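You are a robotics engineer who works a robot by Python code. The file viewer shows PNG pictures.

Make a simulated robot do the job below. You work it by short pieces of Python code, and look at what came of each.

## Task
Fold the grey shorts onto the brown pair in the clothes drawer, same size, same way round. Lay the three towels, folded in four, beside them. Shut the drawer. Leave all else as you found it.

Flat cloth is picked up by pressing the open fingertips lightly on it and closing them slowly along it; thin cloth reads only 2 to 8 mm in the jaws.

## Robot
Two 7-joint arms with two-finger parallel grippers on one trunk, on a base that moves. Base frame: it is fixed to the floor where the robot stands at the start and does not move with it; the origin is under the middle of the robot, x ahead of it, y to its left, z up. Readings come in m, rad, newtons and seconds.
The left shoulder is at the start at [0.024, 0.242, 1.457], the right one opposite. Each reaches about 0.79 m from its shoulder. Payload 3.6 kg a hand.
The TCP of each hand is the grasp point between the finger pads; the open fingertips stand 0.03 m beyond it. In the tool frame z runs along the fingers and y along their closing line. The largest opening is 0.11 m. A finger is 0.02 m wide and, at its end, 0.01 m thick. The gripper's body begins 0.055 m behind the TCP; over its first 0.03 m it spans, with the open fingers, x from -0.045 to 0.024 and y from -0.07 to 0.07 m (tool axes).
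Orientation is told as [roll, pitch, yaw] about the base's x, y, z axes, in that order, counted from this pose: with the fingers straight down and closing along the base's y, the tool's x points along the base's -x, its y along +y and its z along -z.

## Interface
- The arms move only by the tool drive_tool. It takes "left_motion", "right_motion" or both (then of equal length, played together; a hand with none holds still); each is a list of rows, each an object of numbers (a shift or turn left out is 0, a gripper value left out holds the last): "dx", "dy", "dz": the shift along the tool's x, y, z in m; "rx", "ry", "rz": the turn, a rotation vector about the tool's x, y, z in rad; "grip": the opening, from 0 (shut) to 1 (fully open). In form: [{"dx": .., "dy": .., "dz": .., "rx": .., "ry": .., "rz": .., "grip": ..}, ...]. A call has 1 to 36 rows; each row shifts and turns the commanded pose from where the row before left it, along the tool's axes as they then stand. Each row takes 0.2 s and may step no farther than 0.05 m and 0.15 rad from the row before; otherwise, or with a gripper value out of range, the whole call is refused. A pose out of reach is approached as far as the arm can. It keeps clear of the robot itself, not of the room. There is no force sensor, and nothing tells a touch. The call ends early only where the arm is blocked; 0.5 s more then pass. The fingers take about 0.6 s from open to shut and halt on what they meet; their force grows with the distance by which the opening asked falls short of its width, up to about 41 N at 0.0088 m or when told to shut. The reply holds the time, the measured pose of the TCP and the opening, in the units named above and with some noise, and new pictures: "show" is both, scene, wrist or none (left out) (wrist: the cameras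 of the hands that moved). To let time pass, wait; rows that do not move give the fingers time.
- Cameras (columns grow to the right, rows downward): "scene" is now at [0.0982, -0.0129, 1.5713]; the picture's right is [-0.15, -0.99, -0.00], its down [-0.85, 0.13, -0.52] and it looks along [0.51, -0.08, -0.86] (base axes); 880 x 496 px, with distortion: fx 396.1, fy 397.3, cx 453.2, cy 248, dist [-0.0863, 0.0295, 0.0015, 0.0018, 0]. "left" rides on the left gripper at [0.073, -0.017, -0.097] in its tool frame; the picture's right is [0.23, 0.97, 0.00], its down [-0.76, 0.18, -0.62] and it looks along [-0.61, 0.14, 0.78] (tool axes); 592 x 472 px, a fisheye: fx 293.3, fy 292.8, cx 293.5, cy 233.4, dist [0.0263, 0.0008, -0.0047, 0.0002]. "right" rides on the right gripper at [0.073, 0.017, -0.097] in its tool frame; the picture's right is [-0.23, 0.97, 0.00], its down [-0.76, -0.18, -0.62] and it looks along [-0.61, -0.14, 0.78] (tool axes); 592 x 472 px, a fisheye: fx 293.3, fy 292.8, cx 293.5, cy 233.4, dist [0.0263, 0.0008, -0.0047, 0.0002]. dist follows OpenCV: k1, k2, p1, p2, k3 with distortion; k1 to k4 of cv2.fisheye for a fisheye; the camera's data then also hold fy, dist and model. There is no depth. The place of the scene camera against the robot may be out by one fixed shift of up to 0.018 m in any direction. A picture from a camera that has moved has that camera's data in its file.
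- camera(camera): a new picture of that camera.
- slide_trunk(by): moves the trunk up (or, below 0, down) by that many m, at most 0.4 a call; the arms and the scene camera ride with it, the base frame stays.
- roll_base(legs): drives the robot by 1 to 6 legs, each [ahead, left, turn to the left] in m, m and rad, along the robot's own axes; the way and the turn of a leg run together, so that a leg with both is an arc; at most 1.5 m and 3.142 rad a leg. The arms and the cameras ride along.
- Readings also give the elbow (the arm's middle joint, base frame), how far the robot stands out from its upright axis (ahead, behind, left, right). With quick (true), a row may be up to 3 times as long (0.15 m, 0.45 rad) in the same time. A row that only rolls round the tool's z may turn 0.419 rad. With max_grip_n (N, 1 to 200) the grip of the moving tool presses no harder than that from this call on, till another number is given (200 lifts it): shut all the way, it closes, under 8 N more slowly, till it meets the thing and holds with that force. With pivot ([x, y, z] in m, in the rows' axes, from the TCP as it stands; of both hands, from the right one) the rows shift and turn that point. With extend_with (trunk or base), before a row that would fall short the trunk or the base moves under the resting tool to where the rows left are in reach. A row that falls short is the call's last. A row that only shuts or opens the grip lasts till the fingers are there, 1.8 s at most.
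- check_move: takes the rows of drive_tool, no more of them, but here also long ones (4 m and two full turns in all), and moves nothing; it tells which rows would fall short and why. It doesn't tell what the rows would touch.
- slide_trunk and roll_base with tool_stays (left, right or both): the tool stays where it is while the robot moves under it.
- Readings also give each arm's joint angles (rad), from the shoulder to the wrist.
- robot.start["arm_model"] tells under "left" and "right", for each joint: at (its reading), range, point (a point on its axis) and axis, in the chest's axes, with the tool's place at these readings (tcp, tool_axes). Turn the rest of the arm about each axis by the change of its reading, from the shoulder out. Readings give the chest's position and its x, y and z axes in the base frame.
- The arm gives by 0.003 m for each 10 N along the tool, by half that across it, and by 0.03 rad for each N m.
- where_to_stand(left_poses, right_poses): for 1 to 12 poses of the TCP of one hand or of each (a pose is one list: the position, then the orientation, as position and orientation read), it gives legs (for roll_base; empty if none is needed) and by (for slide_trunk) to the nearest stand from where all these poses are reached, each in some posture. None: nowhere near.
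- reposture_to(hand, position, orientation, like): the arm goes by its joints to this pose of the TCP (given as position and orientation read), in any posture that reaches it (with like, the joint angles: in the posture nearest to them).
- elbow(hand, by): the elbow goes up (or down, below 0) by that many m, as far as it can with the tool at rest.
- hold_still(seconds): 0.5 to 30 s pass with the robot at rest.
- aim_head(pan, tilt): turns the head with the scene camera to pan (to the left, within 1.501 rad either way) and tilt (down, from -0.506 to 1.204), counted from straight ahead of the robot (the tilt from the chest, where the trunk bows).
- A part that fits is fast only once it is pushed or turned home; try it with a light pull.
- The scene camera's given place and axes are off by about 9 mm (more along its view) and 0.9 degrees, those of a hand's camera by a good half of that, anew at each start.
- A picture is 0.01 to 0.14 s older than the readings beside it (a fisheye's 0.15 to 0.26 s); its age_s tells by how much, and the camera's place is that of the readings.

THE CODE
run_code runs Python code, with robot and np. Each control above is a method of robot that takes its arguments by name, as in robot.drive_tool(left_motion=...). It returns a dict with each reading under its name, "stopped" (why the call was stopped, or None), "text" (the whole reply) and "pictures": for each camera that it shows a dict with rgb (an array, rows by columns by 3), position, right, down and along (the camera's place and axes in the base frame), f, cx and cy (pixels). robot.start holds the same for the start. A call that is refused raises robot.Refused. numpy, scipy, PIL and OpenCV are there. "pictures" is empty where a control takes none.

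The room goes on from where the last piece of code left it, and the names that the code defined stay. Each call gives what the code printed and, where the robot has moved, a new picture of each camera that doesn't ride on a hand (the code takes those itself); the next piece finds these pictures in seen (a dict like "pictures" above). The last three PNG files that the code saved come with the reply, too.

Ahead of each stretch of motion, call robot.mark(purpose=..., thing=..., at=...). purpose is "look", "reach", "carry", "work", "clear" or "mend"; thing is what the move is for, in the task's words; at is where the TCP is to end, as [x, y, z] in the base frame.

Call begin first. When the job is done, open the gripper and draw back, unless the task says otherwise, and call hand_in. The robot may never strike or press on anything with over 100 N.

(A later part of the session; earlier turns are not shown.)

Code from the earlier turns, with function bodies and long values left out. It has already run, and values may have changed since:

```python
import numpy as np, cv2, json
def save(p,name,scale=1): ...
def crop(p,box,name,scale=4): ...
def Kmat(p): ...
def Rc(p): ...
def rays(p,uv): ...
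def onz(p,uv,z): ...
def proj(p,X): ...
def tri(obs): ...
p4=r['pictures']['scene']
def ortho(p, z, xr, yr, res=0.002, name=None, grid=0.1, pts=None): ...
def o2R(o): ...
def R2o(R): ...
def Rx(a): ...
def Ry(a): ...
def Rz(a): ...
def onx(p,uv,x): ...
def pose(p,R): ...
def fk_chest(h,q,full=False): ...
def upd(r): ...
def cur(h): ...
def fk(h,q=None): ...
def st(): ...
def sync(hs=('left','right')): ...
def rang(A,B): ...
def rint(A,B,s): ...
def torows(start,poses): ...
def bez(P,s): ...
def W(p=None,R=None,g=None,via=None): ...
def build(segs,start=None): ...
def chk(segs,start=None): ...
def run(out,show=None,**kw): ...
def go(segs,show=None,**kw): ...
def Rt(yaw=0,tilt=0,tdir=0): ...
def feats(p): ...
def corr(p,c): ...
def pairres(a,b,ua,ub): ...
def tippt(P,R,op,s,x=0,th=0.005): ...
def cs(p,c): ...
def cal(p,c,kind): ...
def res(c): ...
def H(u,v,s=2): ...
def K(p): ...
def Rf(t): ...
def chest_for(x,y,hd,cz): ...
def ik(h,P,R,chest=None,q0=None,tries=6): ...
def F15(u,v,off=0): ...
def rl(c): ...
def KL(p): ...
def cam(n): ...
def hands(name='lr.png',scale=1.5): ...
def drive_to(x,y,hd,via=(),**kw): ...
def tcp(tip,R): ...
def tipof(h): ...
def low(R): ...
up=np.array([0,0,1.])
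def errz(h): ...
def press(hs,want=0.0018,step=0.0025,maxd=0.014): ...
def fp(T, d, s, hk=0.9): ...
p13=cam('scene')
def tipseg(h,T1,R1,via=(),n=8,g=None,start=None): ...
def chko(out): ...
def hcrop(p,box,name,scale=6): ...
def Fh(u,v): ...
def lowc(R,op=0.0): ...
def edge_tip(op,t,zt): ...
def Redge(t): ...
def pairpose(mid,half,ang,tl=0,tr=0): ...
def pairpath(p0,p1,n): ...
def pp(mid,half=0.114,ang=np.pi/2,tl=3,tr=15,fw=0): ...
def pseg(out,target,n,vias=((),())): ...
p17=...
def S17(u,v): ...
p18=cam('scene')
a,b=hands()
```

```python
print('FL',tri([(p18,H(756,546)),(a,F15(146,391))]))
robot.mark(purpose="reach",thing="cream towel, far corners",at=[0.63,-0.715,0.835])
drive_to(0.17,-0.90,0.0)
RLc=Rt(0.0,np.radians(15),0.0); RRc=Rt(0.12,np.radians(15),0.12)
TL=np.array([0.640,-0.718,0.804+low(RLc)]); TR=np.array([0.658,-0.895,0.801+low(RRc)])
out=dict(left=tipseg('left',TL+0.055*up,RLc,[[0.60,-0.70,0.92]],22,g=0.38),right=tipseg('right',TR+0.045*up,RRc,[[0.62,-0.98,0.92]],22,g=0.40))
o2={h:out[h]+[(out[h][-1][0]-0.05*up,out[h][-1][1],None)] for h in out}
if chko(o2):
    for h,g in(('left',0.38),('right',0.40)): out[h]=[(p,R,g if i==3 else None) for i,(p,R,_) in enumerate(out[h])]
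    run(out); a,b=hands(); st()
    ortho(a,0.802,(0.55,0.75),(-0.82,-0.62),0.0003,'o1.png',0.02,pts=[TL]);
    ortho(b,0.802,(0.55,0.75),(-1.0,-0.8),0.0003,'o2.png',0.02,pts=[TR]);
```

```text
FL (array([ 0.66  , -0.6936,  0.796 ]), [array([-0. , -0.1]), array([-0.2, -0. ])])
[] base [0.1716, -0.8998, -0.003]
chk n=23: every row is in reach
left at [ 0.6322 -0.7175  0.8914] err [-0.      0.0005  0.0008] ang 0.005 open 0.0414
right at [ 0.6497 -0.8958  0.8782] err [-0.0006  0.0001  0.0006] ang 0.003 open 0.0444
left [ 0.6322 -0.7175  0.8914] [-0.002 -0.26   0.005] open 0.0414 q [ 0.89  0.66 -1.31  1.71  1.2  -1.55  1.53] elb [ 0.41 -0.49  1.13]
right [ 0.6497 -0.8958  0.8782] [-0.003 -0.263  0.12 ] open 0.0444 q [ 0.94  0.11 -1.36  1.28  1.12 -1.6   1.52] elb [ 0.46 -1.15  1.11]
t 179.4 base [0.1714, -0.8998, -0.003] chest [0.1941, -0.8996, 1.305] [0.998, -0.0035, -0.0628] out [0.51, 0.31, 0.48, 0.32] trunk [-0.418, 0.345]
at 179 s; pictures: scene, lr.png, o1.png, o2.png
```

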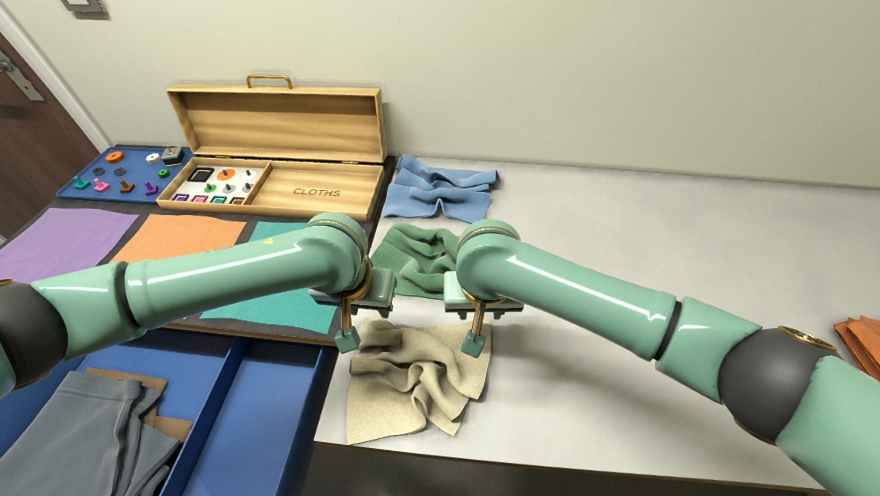

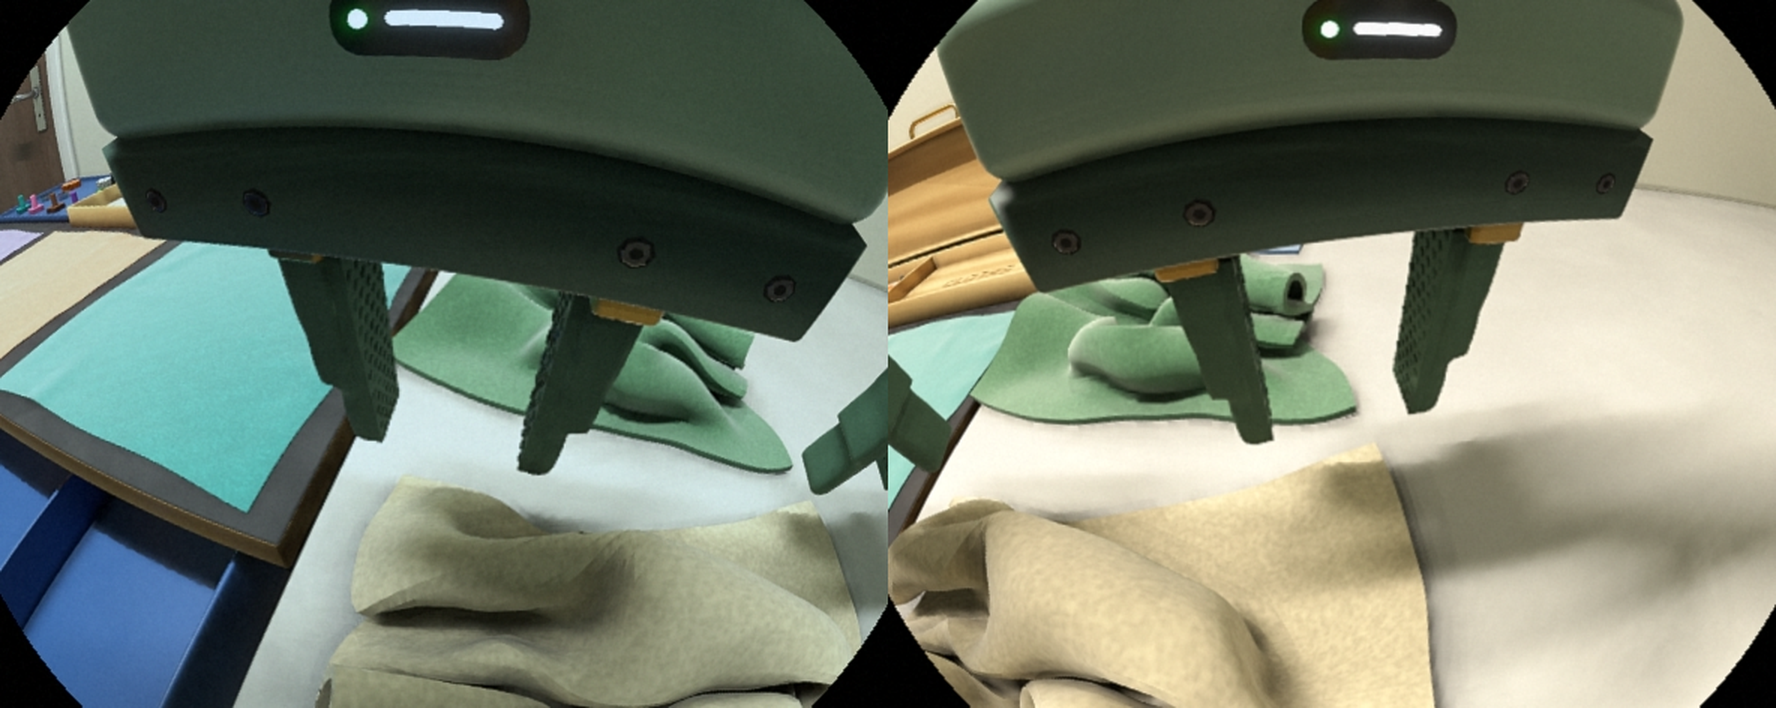

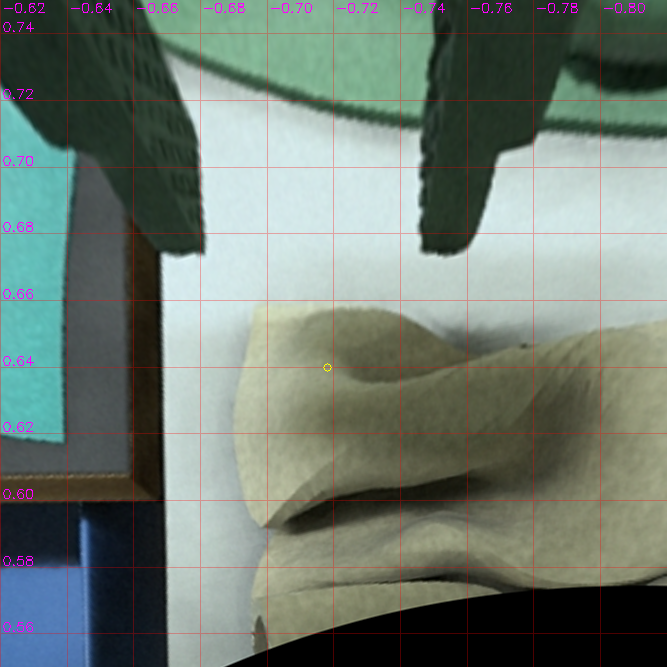

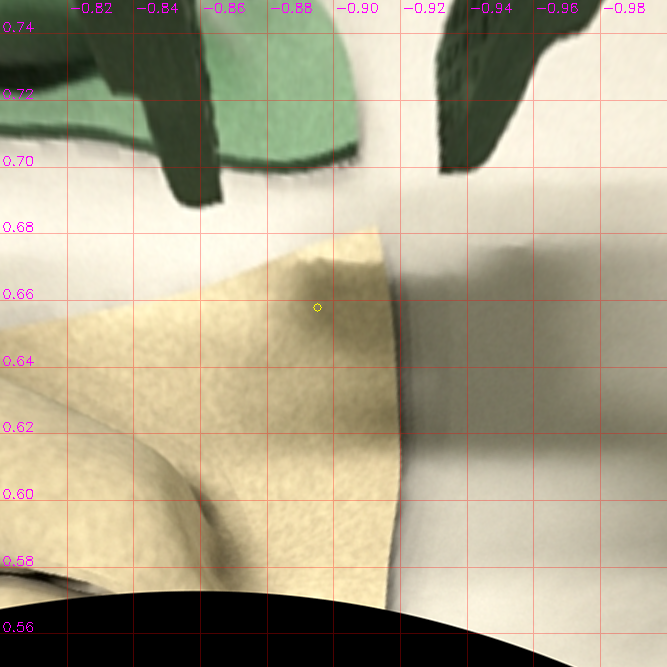

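```python
RLc=Rt(0.0,np.radians(8),0.0)
TL=np.array([0.645,-0.713,0.8025+low(RLc)]); TR=np.array([0.66,-0.897,0.7995+low(RRc)])
go([dict(left=W(tcp(TL,RLc),RLc),right=W(tcp(TR,RRc)),v=0.016)])
press(['left','right'],want=0.0010,step=0.003)
go([dict(left=W(g=0.0),right=W(g=0.0),n=7),dict(left=W(),right=W(),n=2)])
a,b=hands()
```

```text
left at [ 0.6405 -0.7133  0.8365] err [-0.0003 -0.0003  0.0029] ang 0.005 open 0.0414
right at [ 0.6513 -0.8976  0.8333] err [-0.001   0.0003  0.0022] ang 0.006 open 0.044
contact {'left': (np.float64(0.0029), np.float64(0.8054)), 'right': (np.float64(0.0022), np.float64(0.8017))}
left at [ 0.6401 -0.7136  0.8367] err [-0.0007 -0.0006  0.0031] ang 0.008 open 0.0067
right at [ 0.6511 -0.8974  0.8333] err [-0.0012  0.0005  0.0022] ang 0.009 open 0.0044
at 189 s; pictures: scene, lr.png
```

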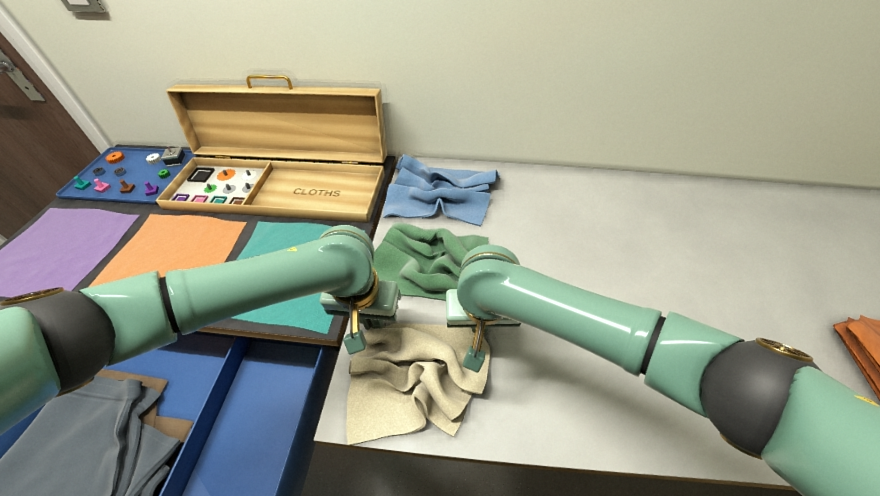

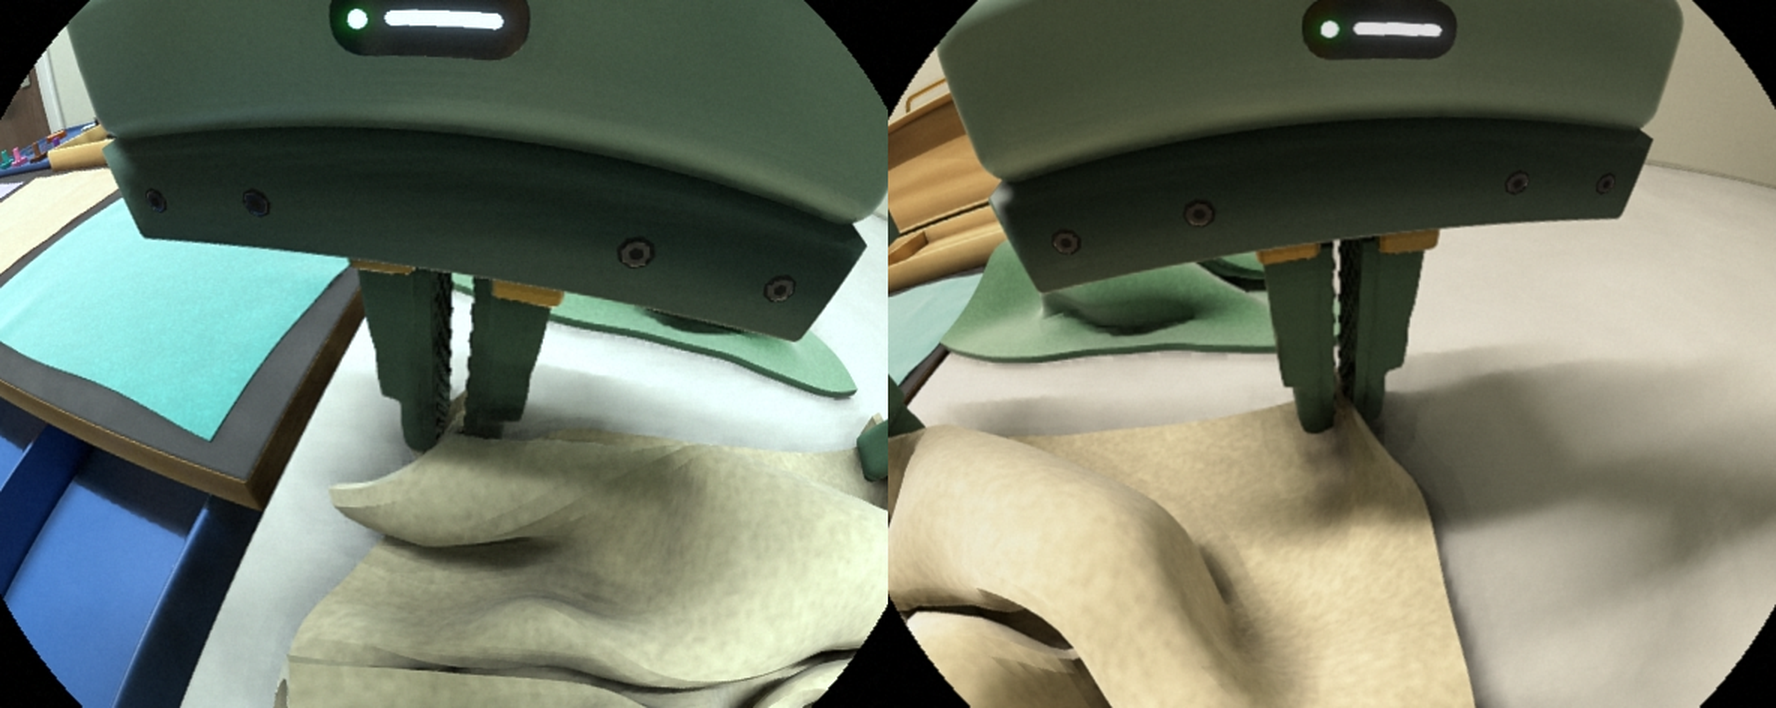

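```python
robot.mark(purpose="work",thing="cream towel, shake out and fold",at=[0.66,-0.90,1.19])
RT=Rt(0.0,np.radians(10),0.0)
def two(x,yc,z,half,Rl=None,Rr=None): return (np.array([x,yc+half,z]),RT if Rl is None else Rl),(np.array([x,yc-half,z]),RT if Rr is None else Rr)
out={}
pseg(out,two(0.64,-0.98,1.17,0.098),14,([[0.60,-0.713,0.95],[0.60,-0.78,1.15]],[[0.605,-0.905,0.95],[0.60,-0.975,1.15]]))
if chko(out):
    run(out); r=upd(robot.aim_head(pan=-0.1,tilt=0.7)); a,b=hands(); p19=cam('scene'); save(p19,'s.png',2)
```

```text
chk n=14: every row is in reach
left at [ 0.6334 -0.883   1.2008] err [-0.0014 -0.001   0.0013] ang 0.009 open 0.0067
right at [ 0.634  -1.0787  1.1997] err [-0.0008 -0.0007  0.0002] ang 0.008 open 0.0044
at 194 s; pictures: scene, lr.png, s.png
```

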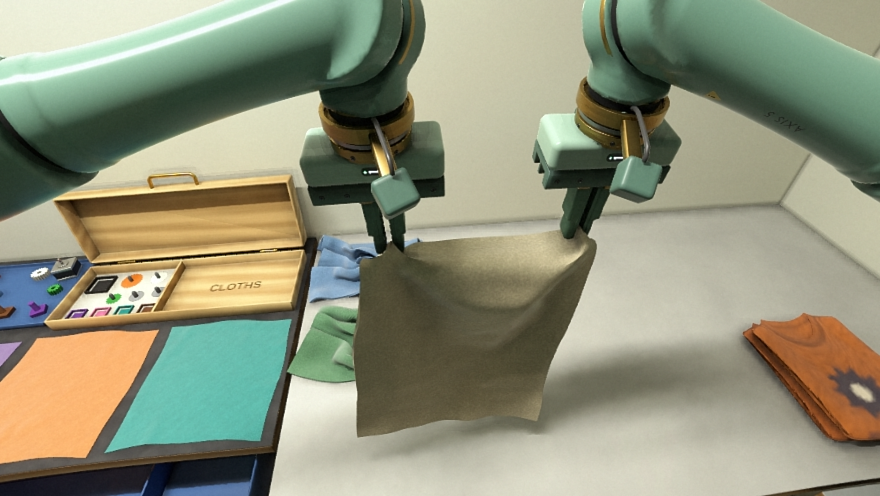

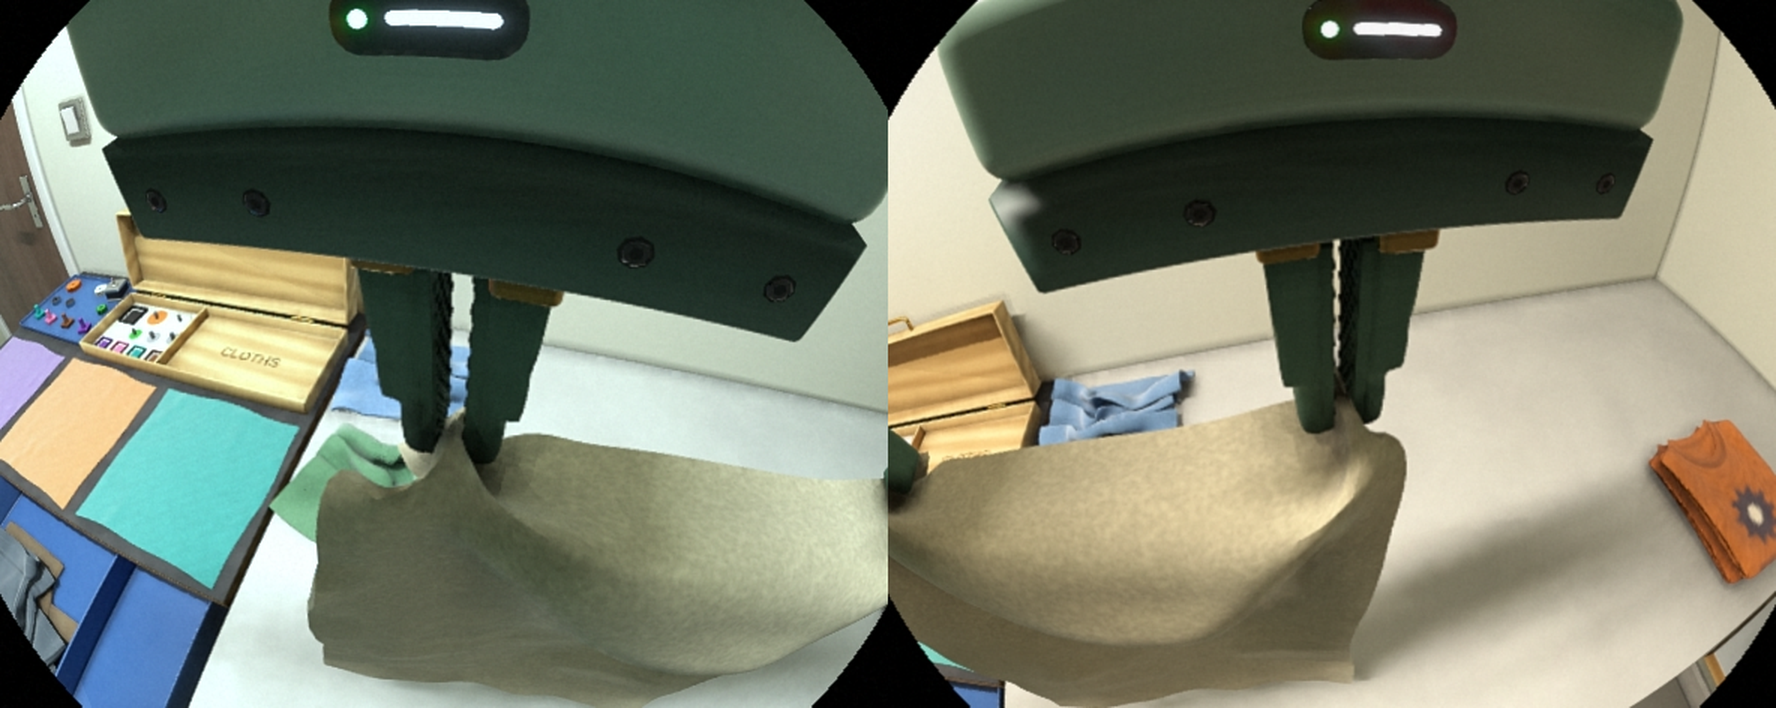

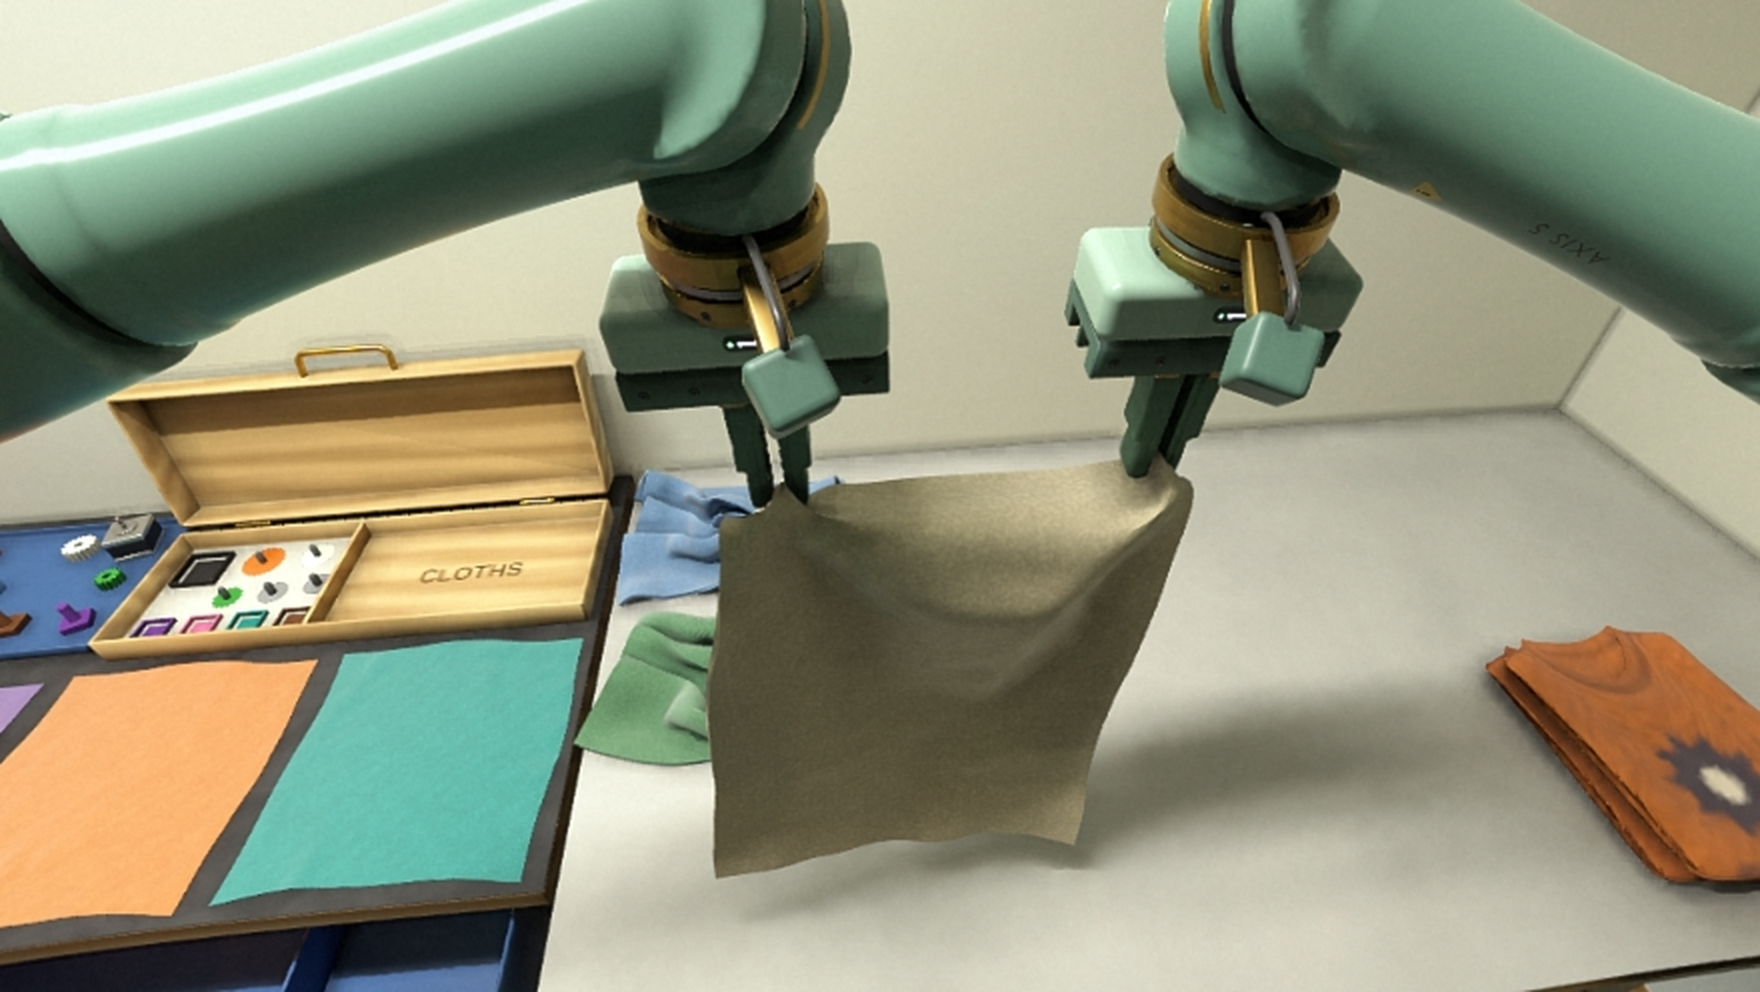

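```python
print('BL',tri([(p19,H(716,877)),(a,F15(324,664))]))
print('BR',tri([(p19,H(1076,845)),(b,F15(1353,681,888))]))
print(tipof('left'),tipof('right'))
```

```text
BL (array([ 0.5851, -0.8011,  0.8497]), [array([-2.1, -0.2]), array([-2. , -0.9])])
BR (array([ 0.5899, -1.0736,  0.8365]), [array([-1.6, -0.8]), array([-1.8, -0.7])])
[ 0.6385 -0.8827  1.1716] [ 0.6392 -1.0781  1.1703]
at 194 s; pictures: none, as the robot has not moved
```

```python
a,b=hands(); p19=cam('scene'); crop(p19,(320,200,640,460),'c0.png',4); hcrop(a,(180,240,420,472),'c1.png',5)
```

```text
at 196 s; pictures: lr.png, c0.png, c1.png
```

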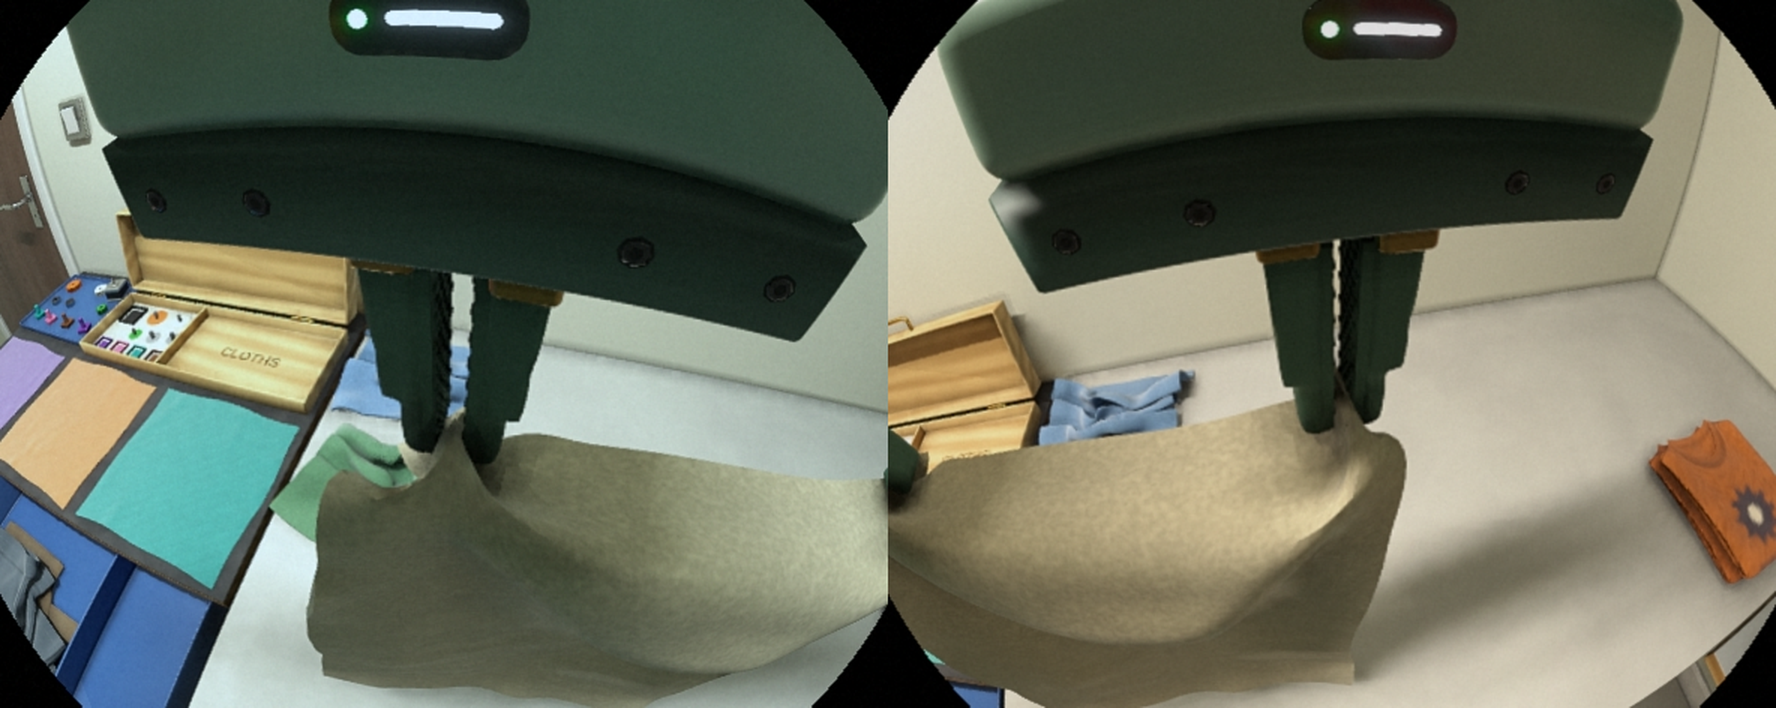

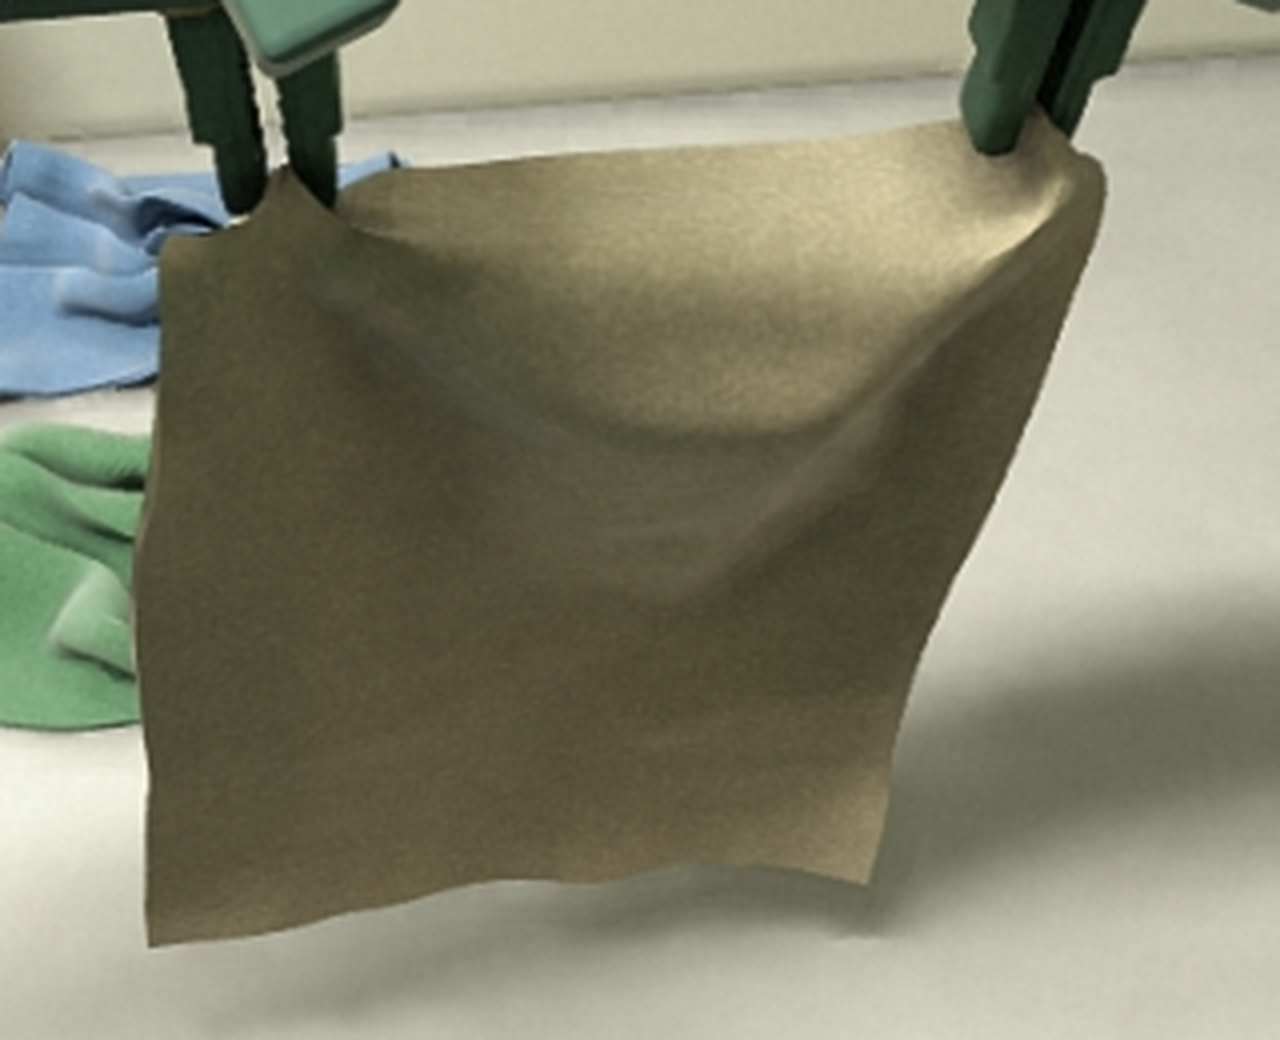

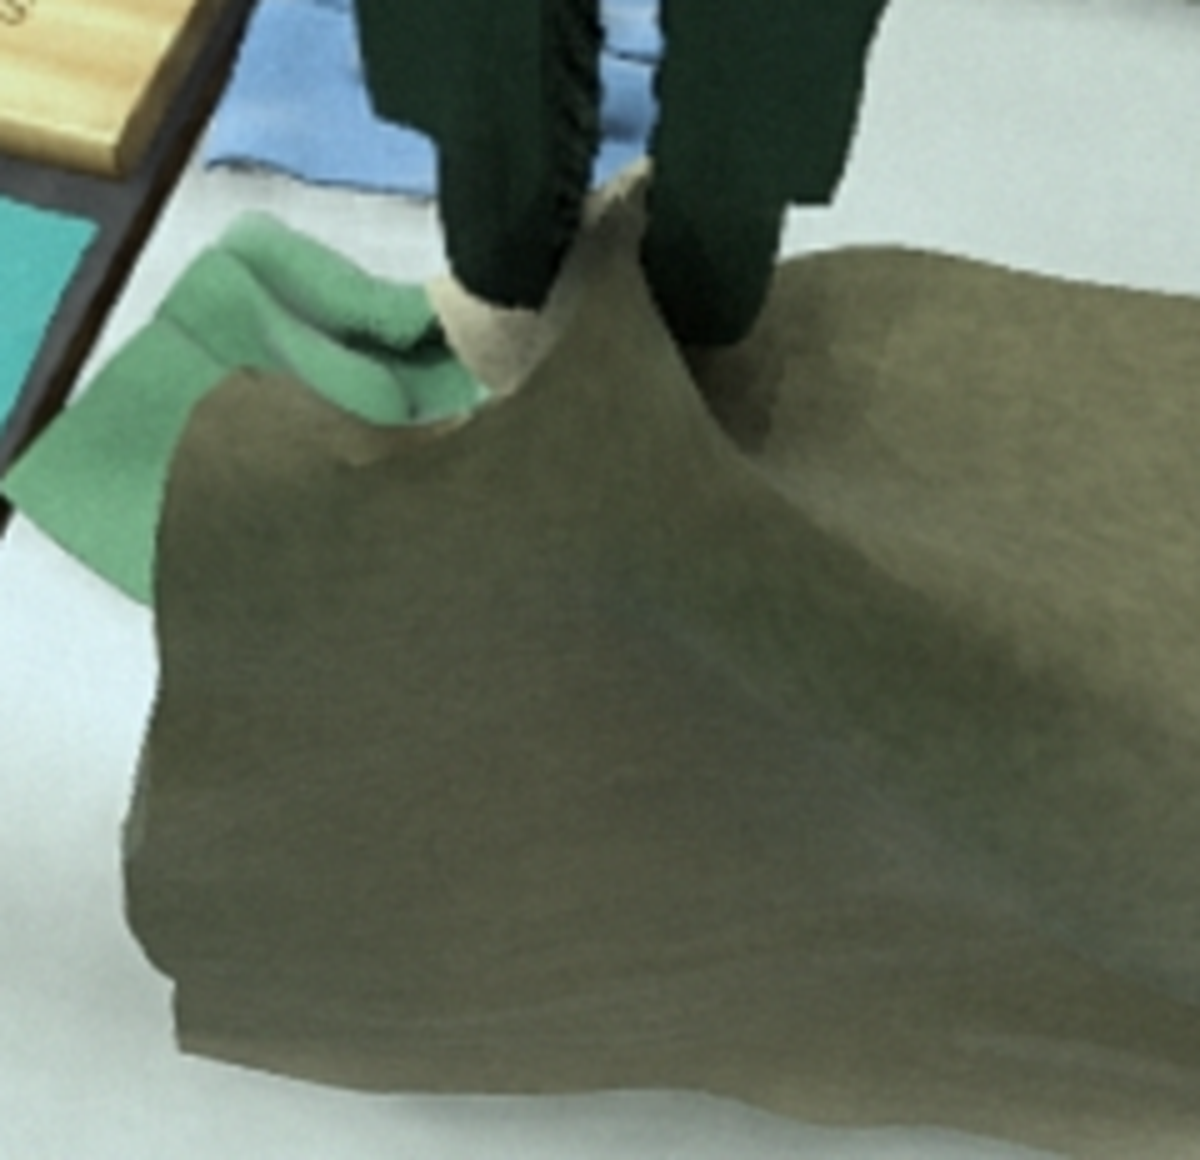

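```python
drive_to(0.17,-1.05,0.0)
RT=Rt(0.0,np.radians(15),0.0); yc=-1.115; hf=0.103
out={}
pseg(out,two(0.79,yc,1.14,hf),5,([[0.76,yc+hf,1.175]],[[0.76,yc-hf,1.175]]))
pseg(out,two(0.71,yc,1.098,hf),4)
pseg(out,two(0.555,yc,0.975,hf),8)
if chko(out):
    run(out); r=upd(robot.aim_head(pan=-0.1,tilt=0.85)); a,b=hands(); p19=cam('scene'); save(p19,'s.png',2)
    ortho(p19,0.797,(0.42,0.9),(-1.35,-0.85),0.0006,'o1.png',0.05);
```

```text
[] base [0.1708, -1.0554, -0.002]
chk n=17: every row is in reach
left at [ 0.5468 -1.0166  1.0053] err [-0.0004 -0.0046  0.0013] ang 0.016 open 0.007
right at [ 0.5472 -1.2162  1.0045] err [-0.      0.0018  0.0005] ang 0.016 open 0.0044
at 202 s; pictures: scene, lr.png, s.png, o1.png
```

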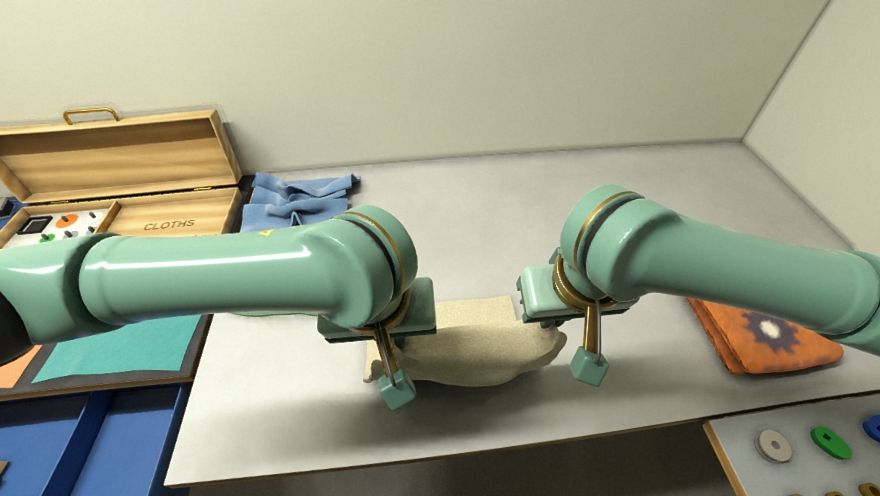

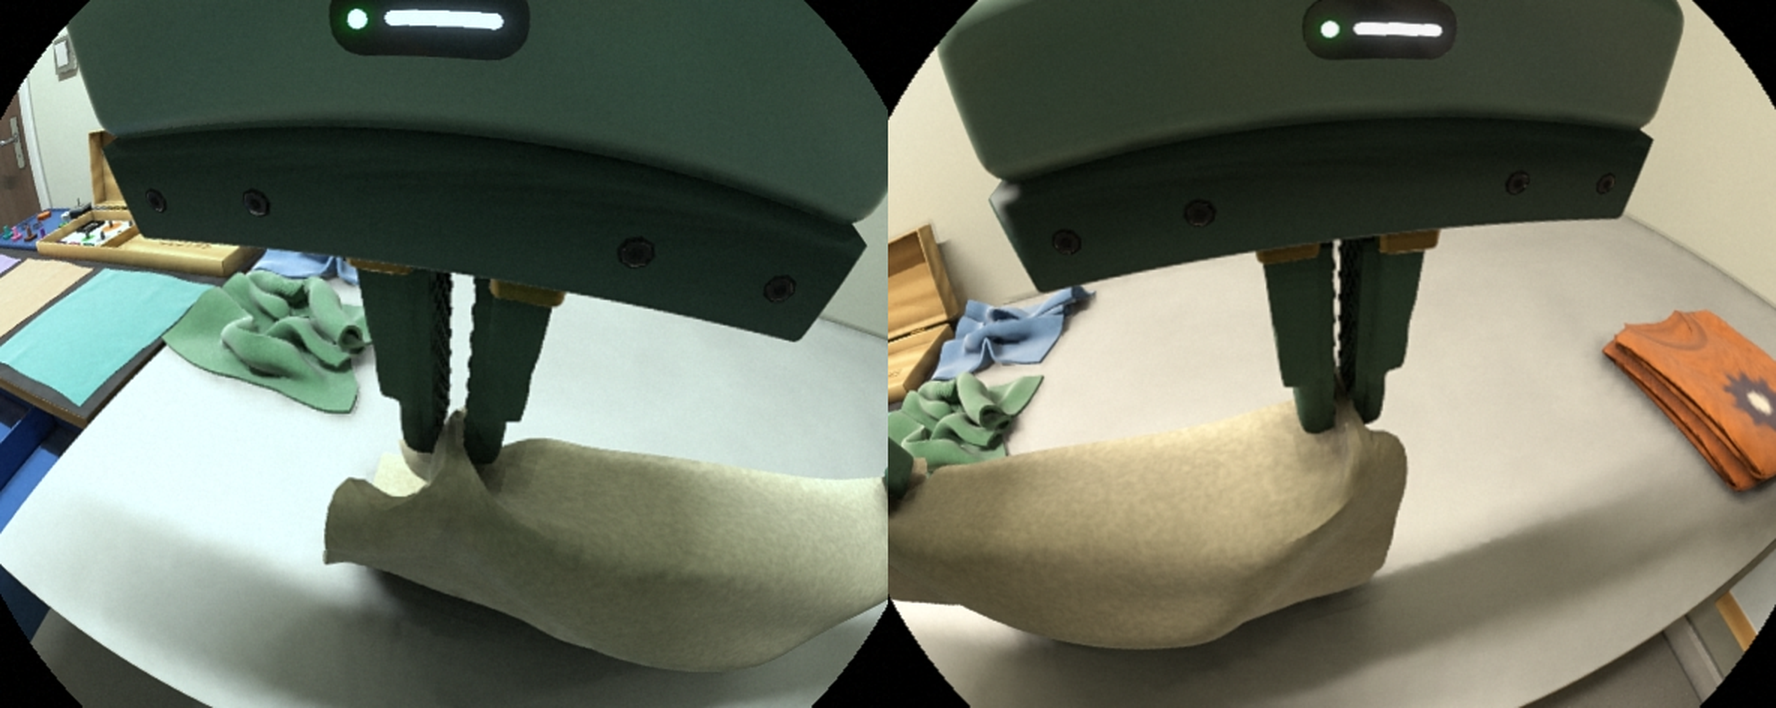

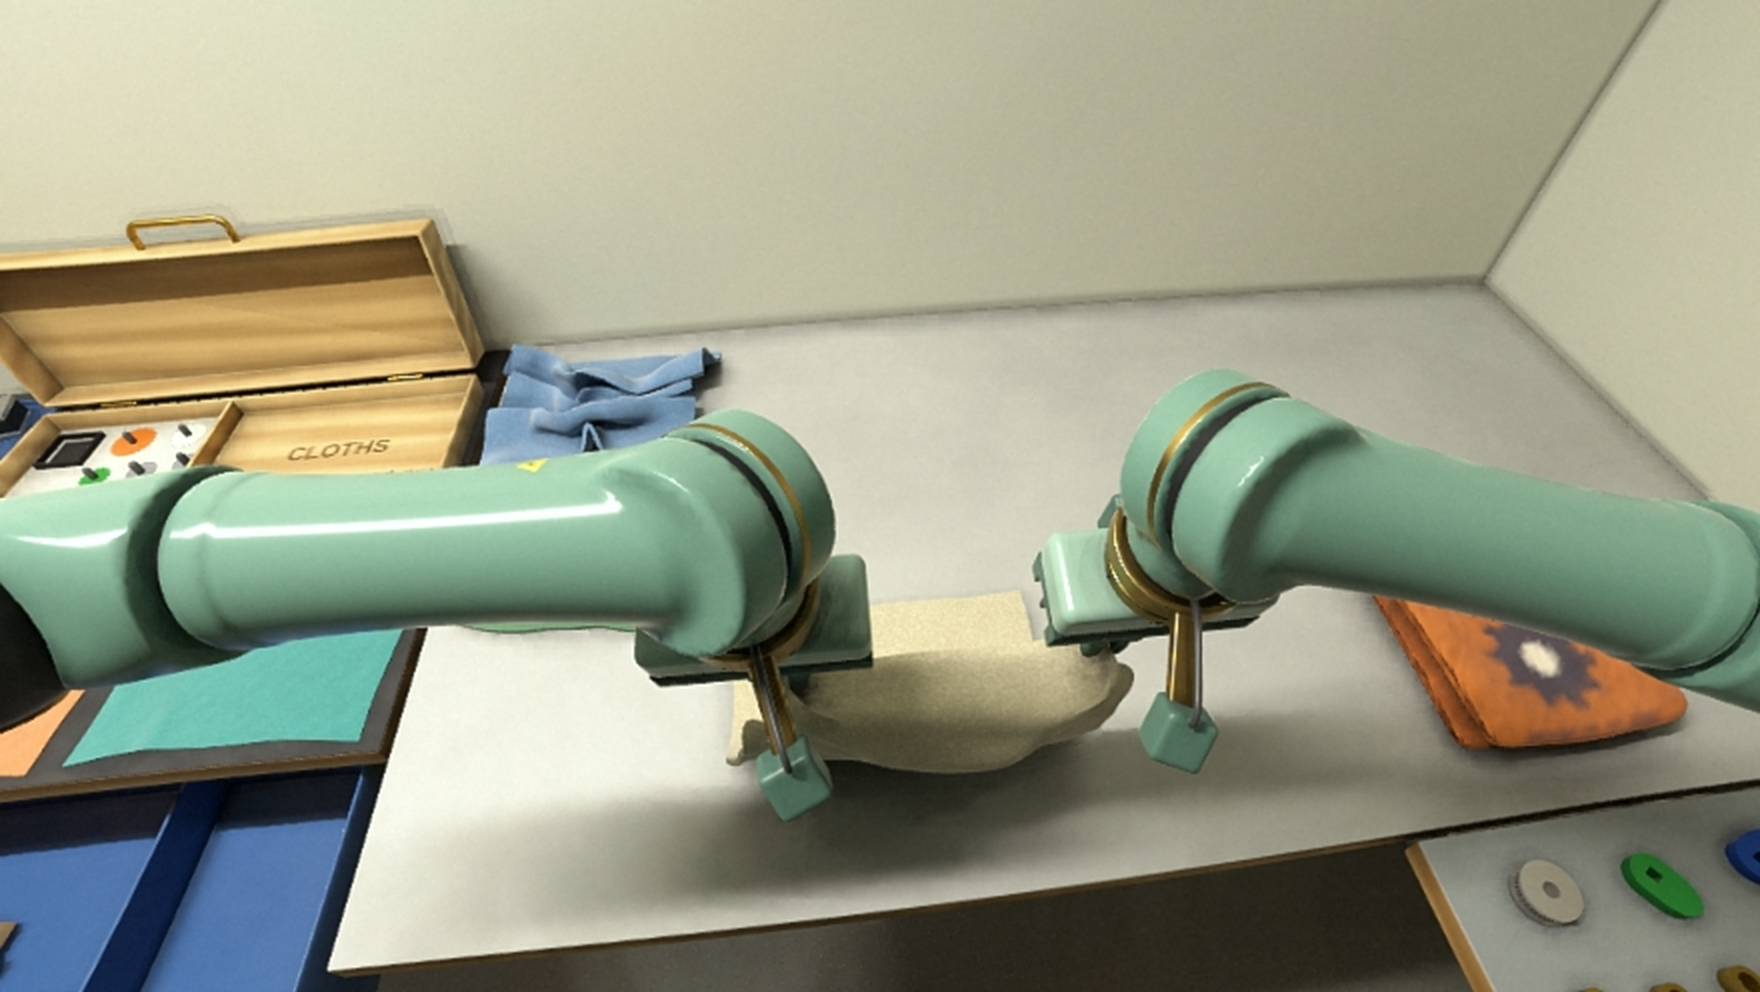

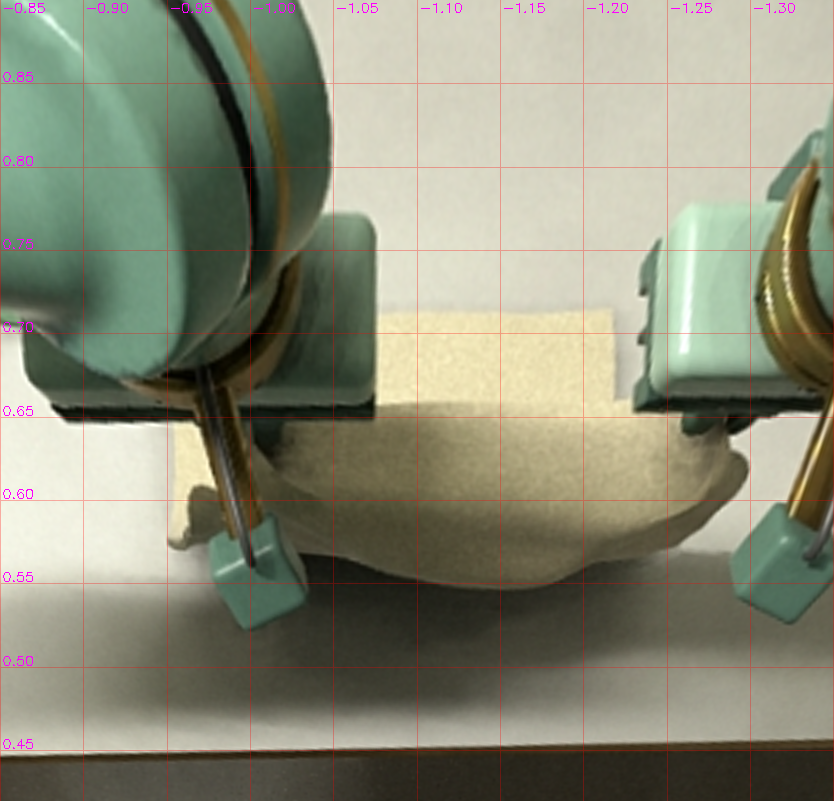

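```python
RT=Rt(0.0,np.radians(5),0.0); yc=-1.09; hf=0.098
out={}
pseg(out,two(0.694,yc,0.825,hf),8,([[0.64,yc+hf-0.01,0.92]],[[0.64,yc-hf-0.01,0.92]]))
if chko(out):
    run(out); a,b=hands(); p19=cam('scene'); crop(p19,(320,230,600,420),'c0.png',5)
    ortho(p19,0.803,(0.42,0.9),(-1.35,-0.85),0.0006,'o1.png',0.05);
```

```text
chk n=8: every row is in reach
left at [ 0.6908 -0.9949  0.8565] err [-0.0006 -0.0029  0.0016] ang 0.003 open 0.0067
right at [ 0.6916 -1.1884  0.8552] err [ 0.0002 -0.0004  0.0003] ang 0.008 open 0.0044
at 205 s; pictures: scene, lr.png, c0.png, o1.png
```

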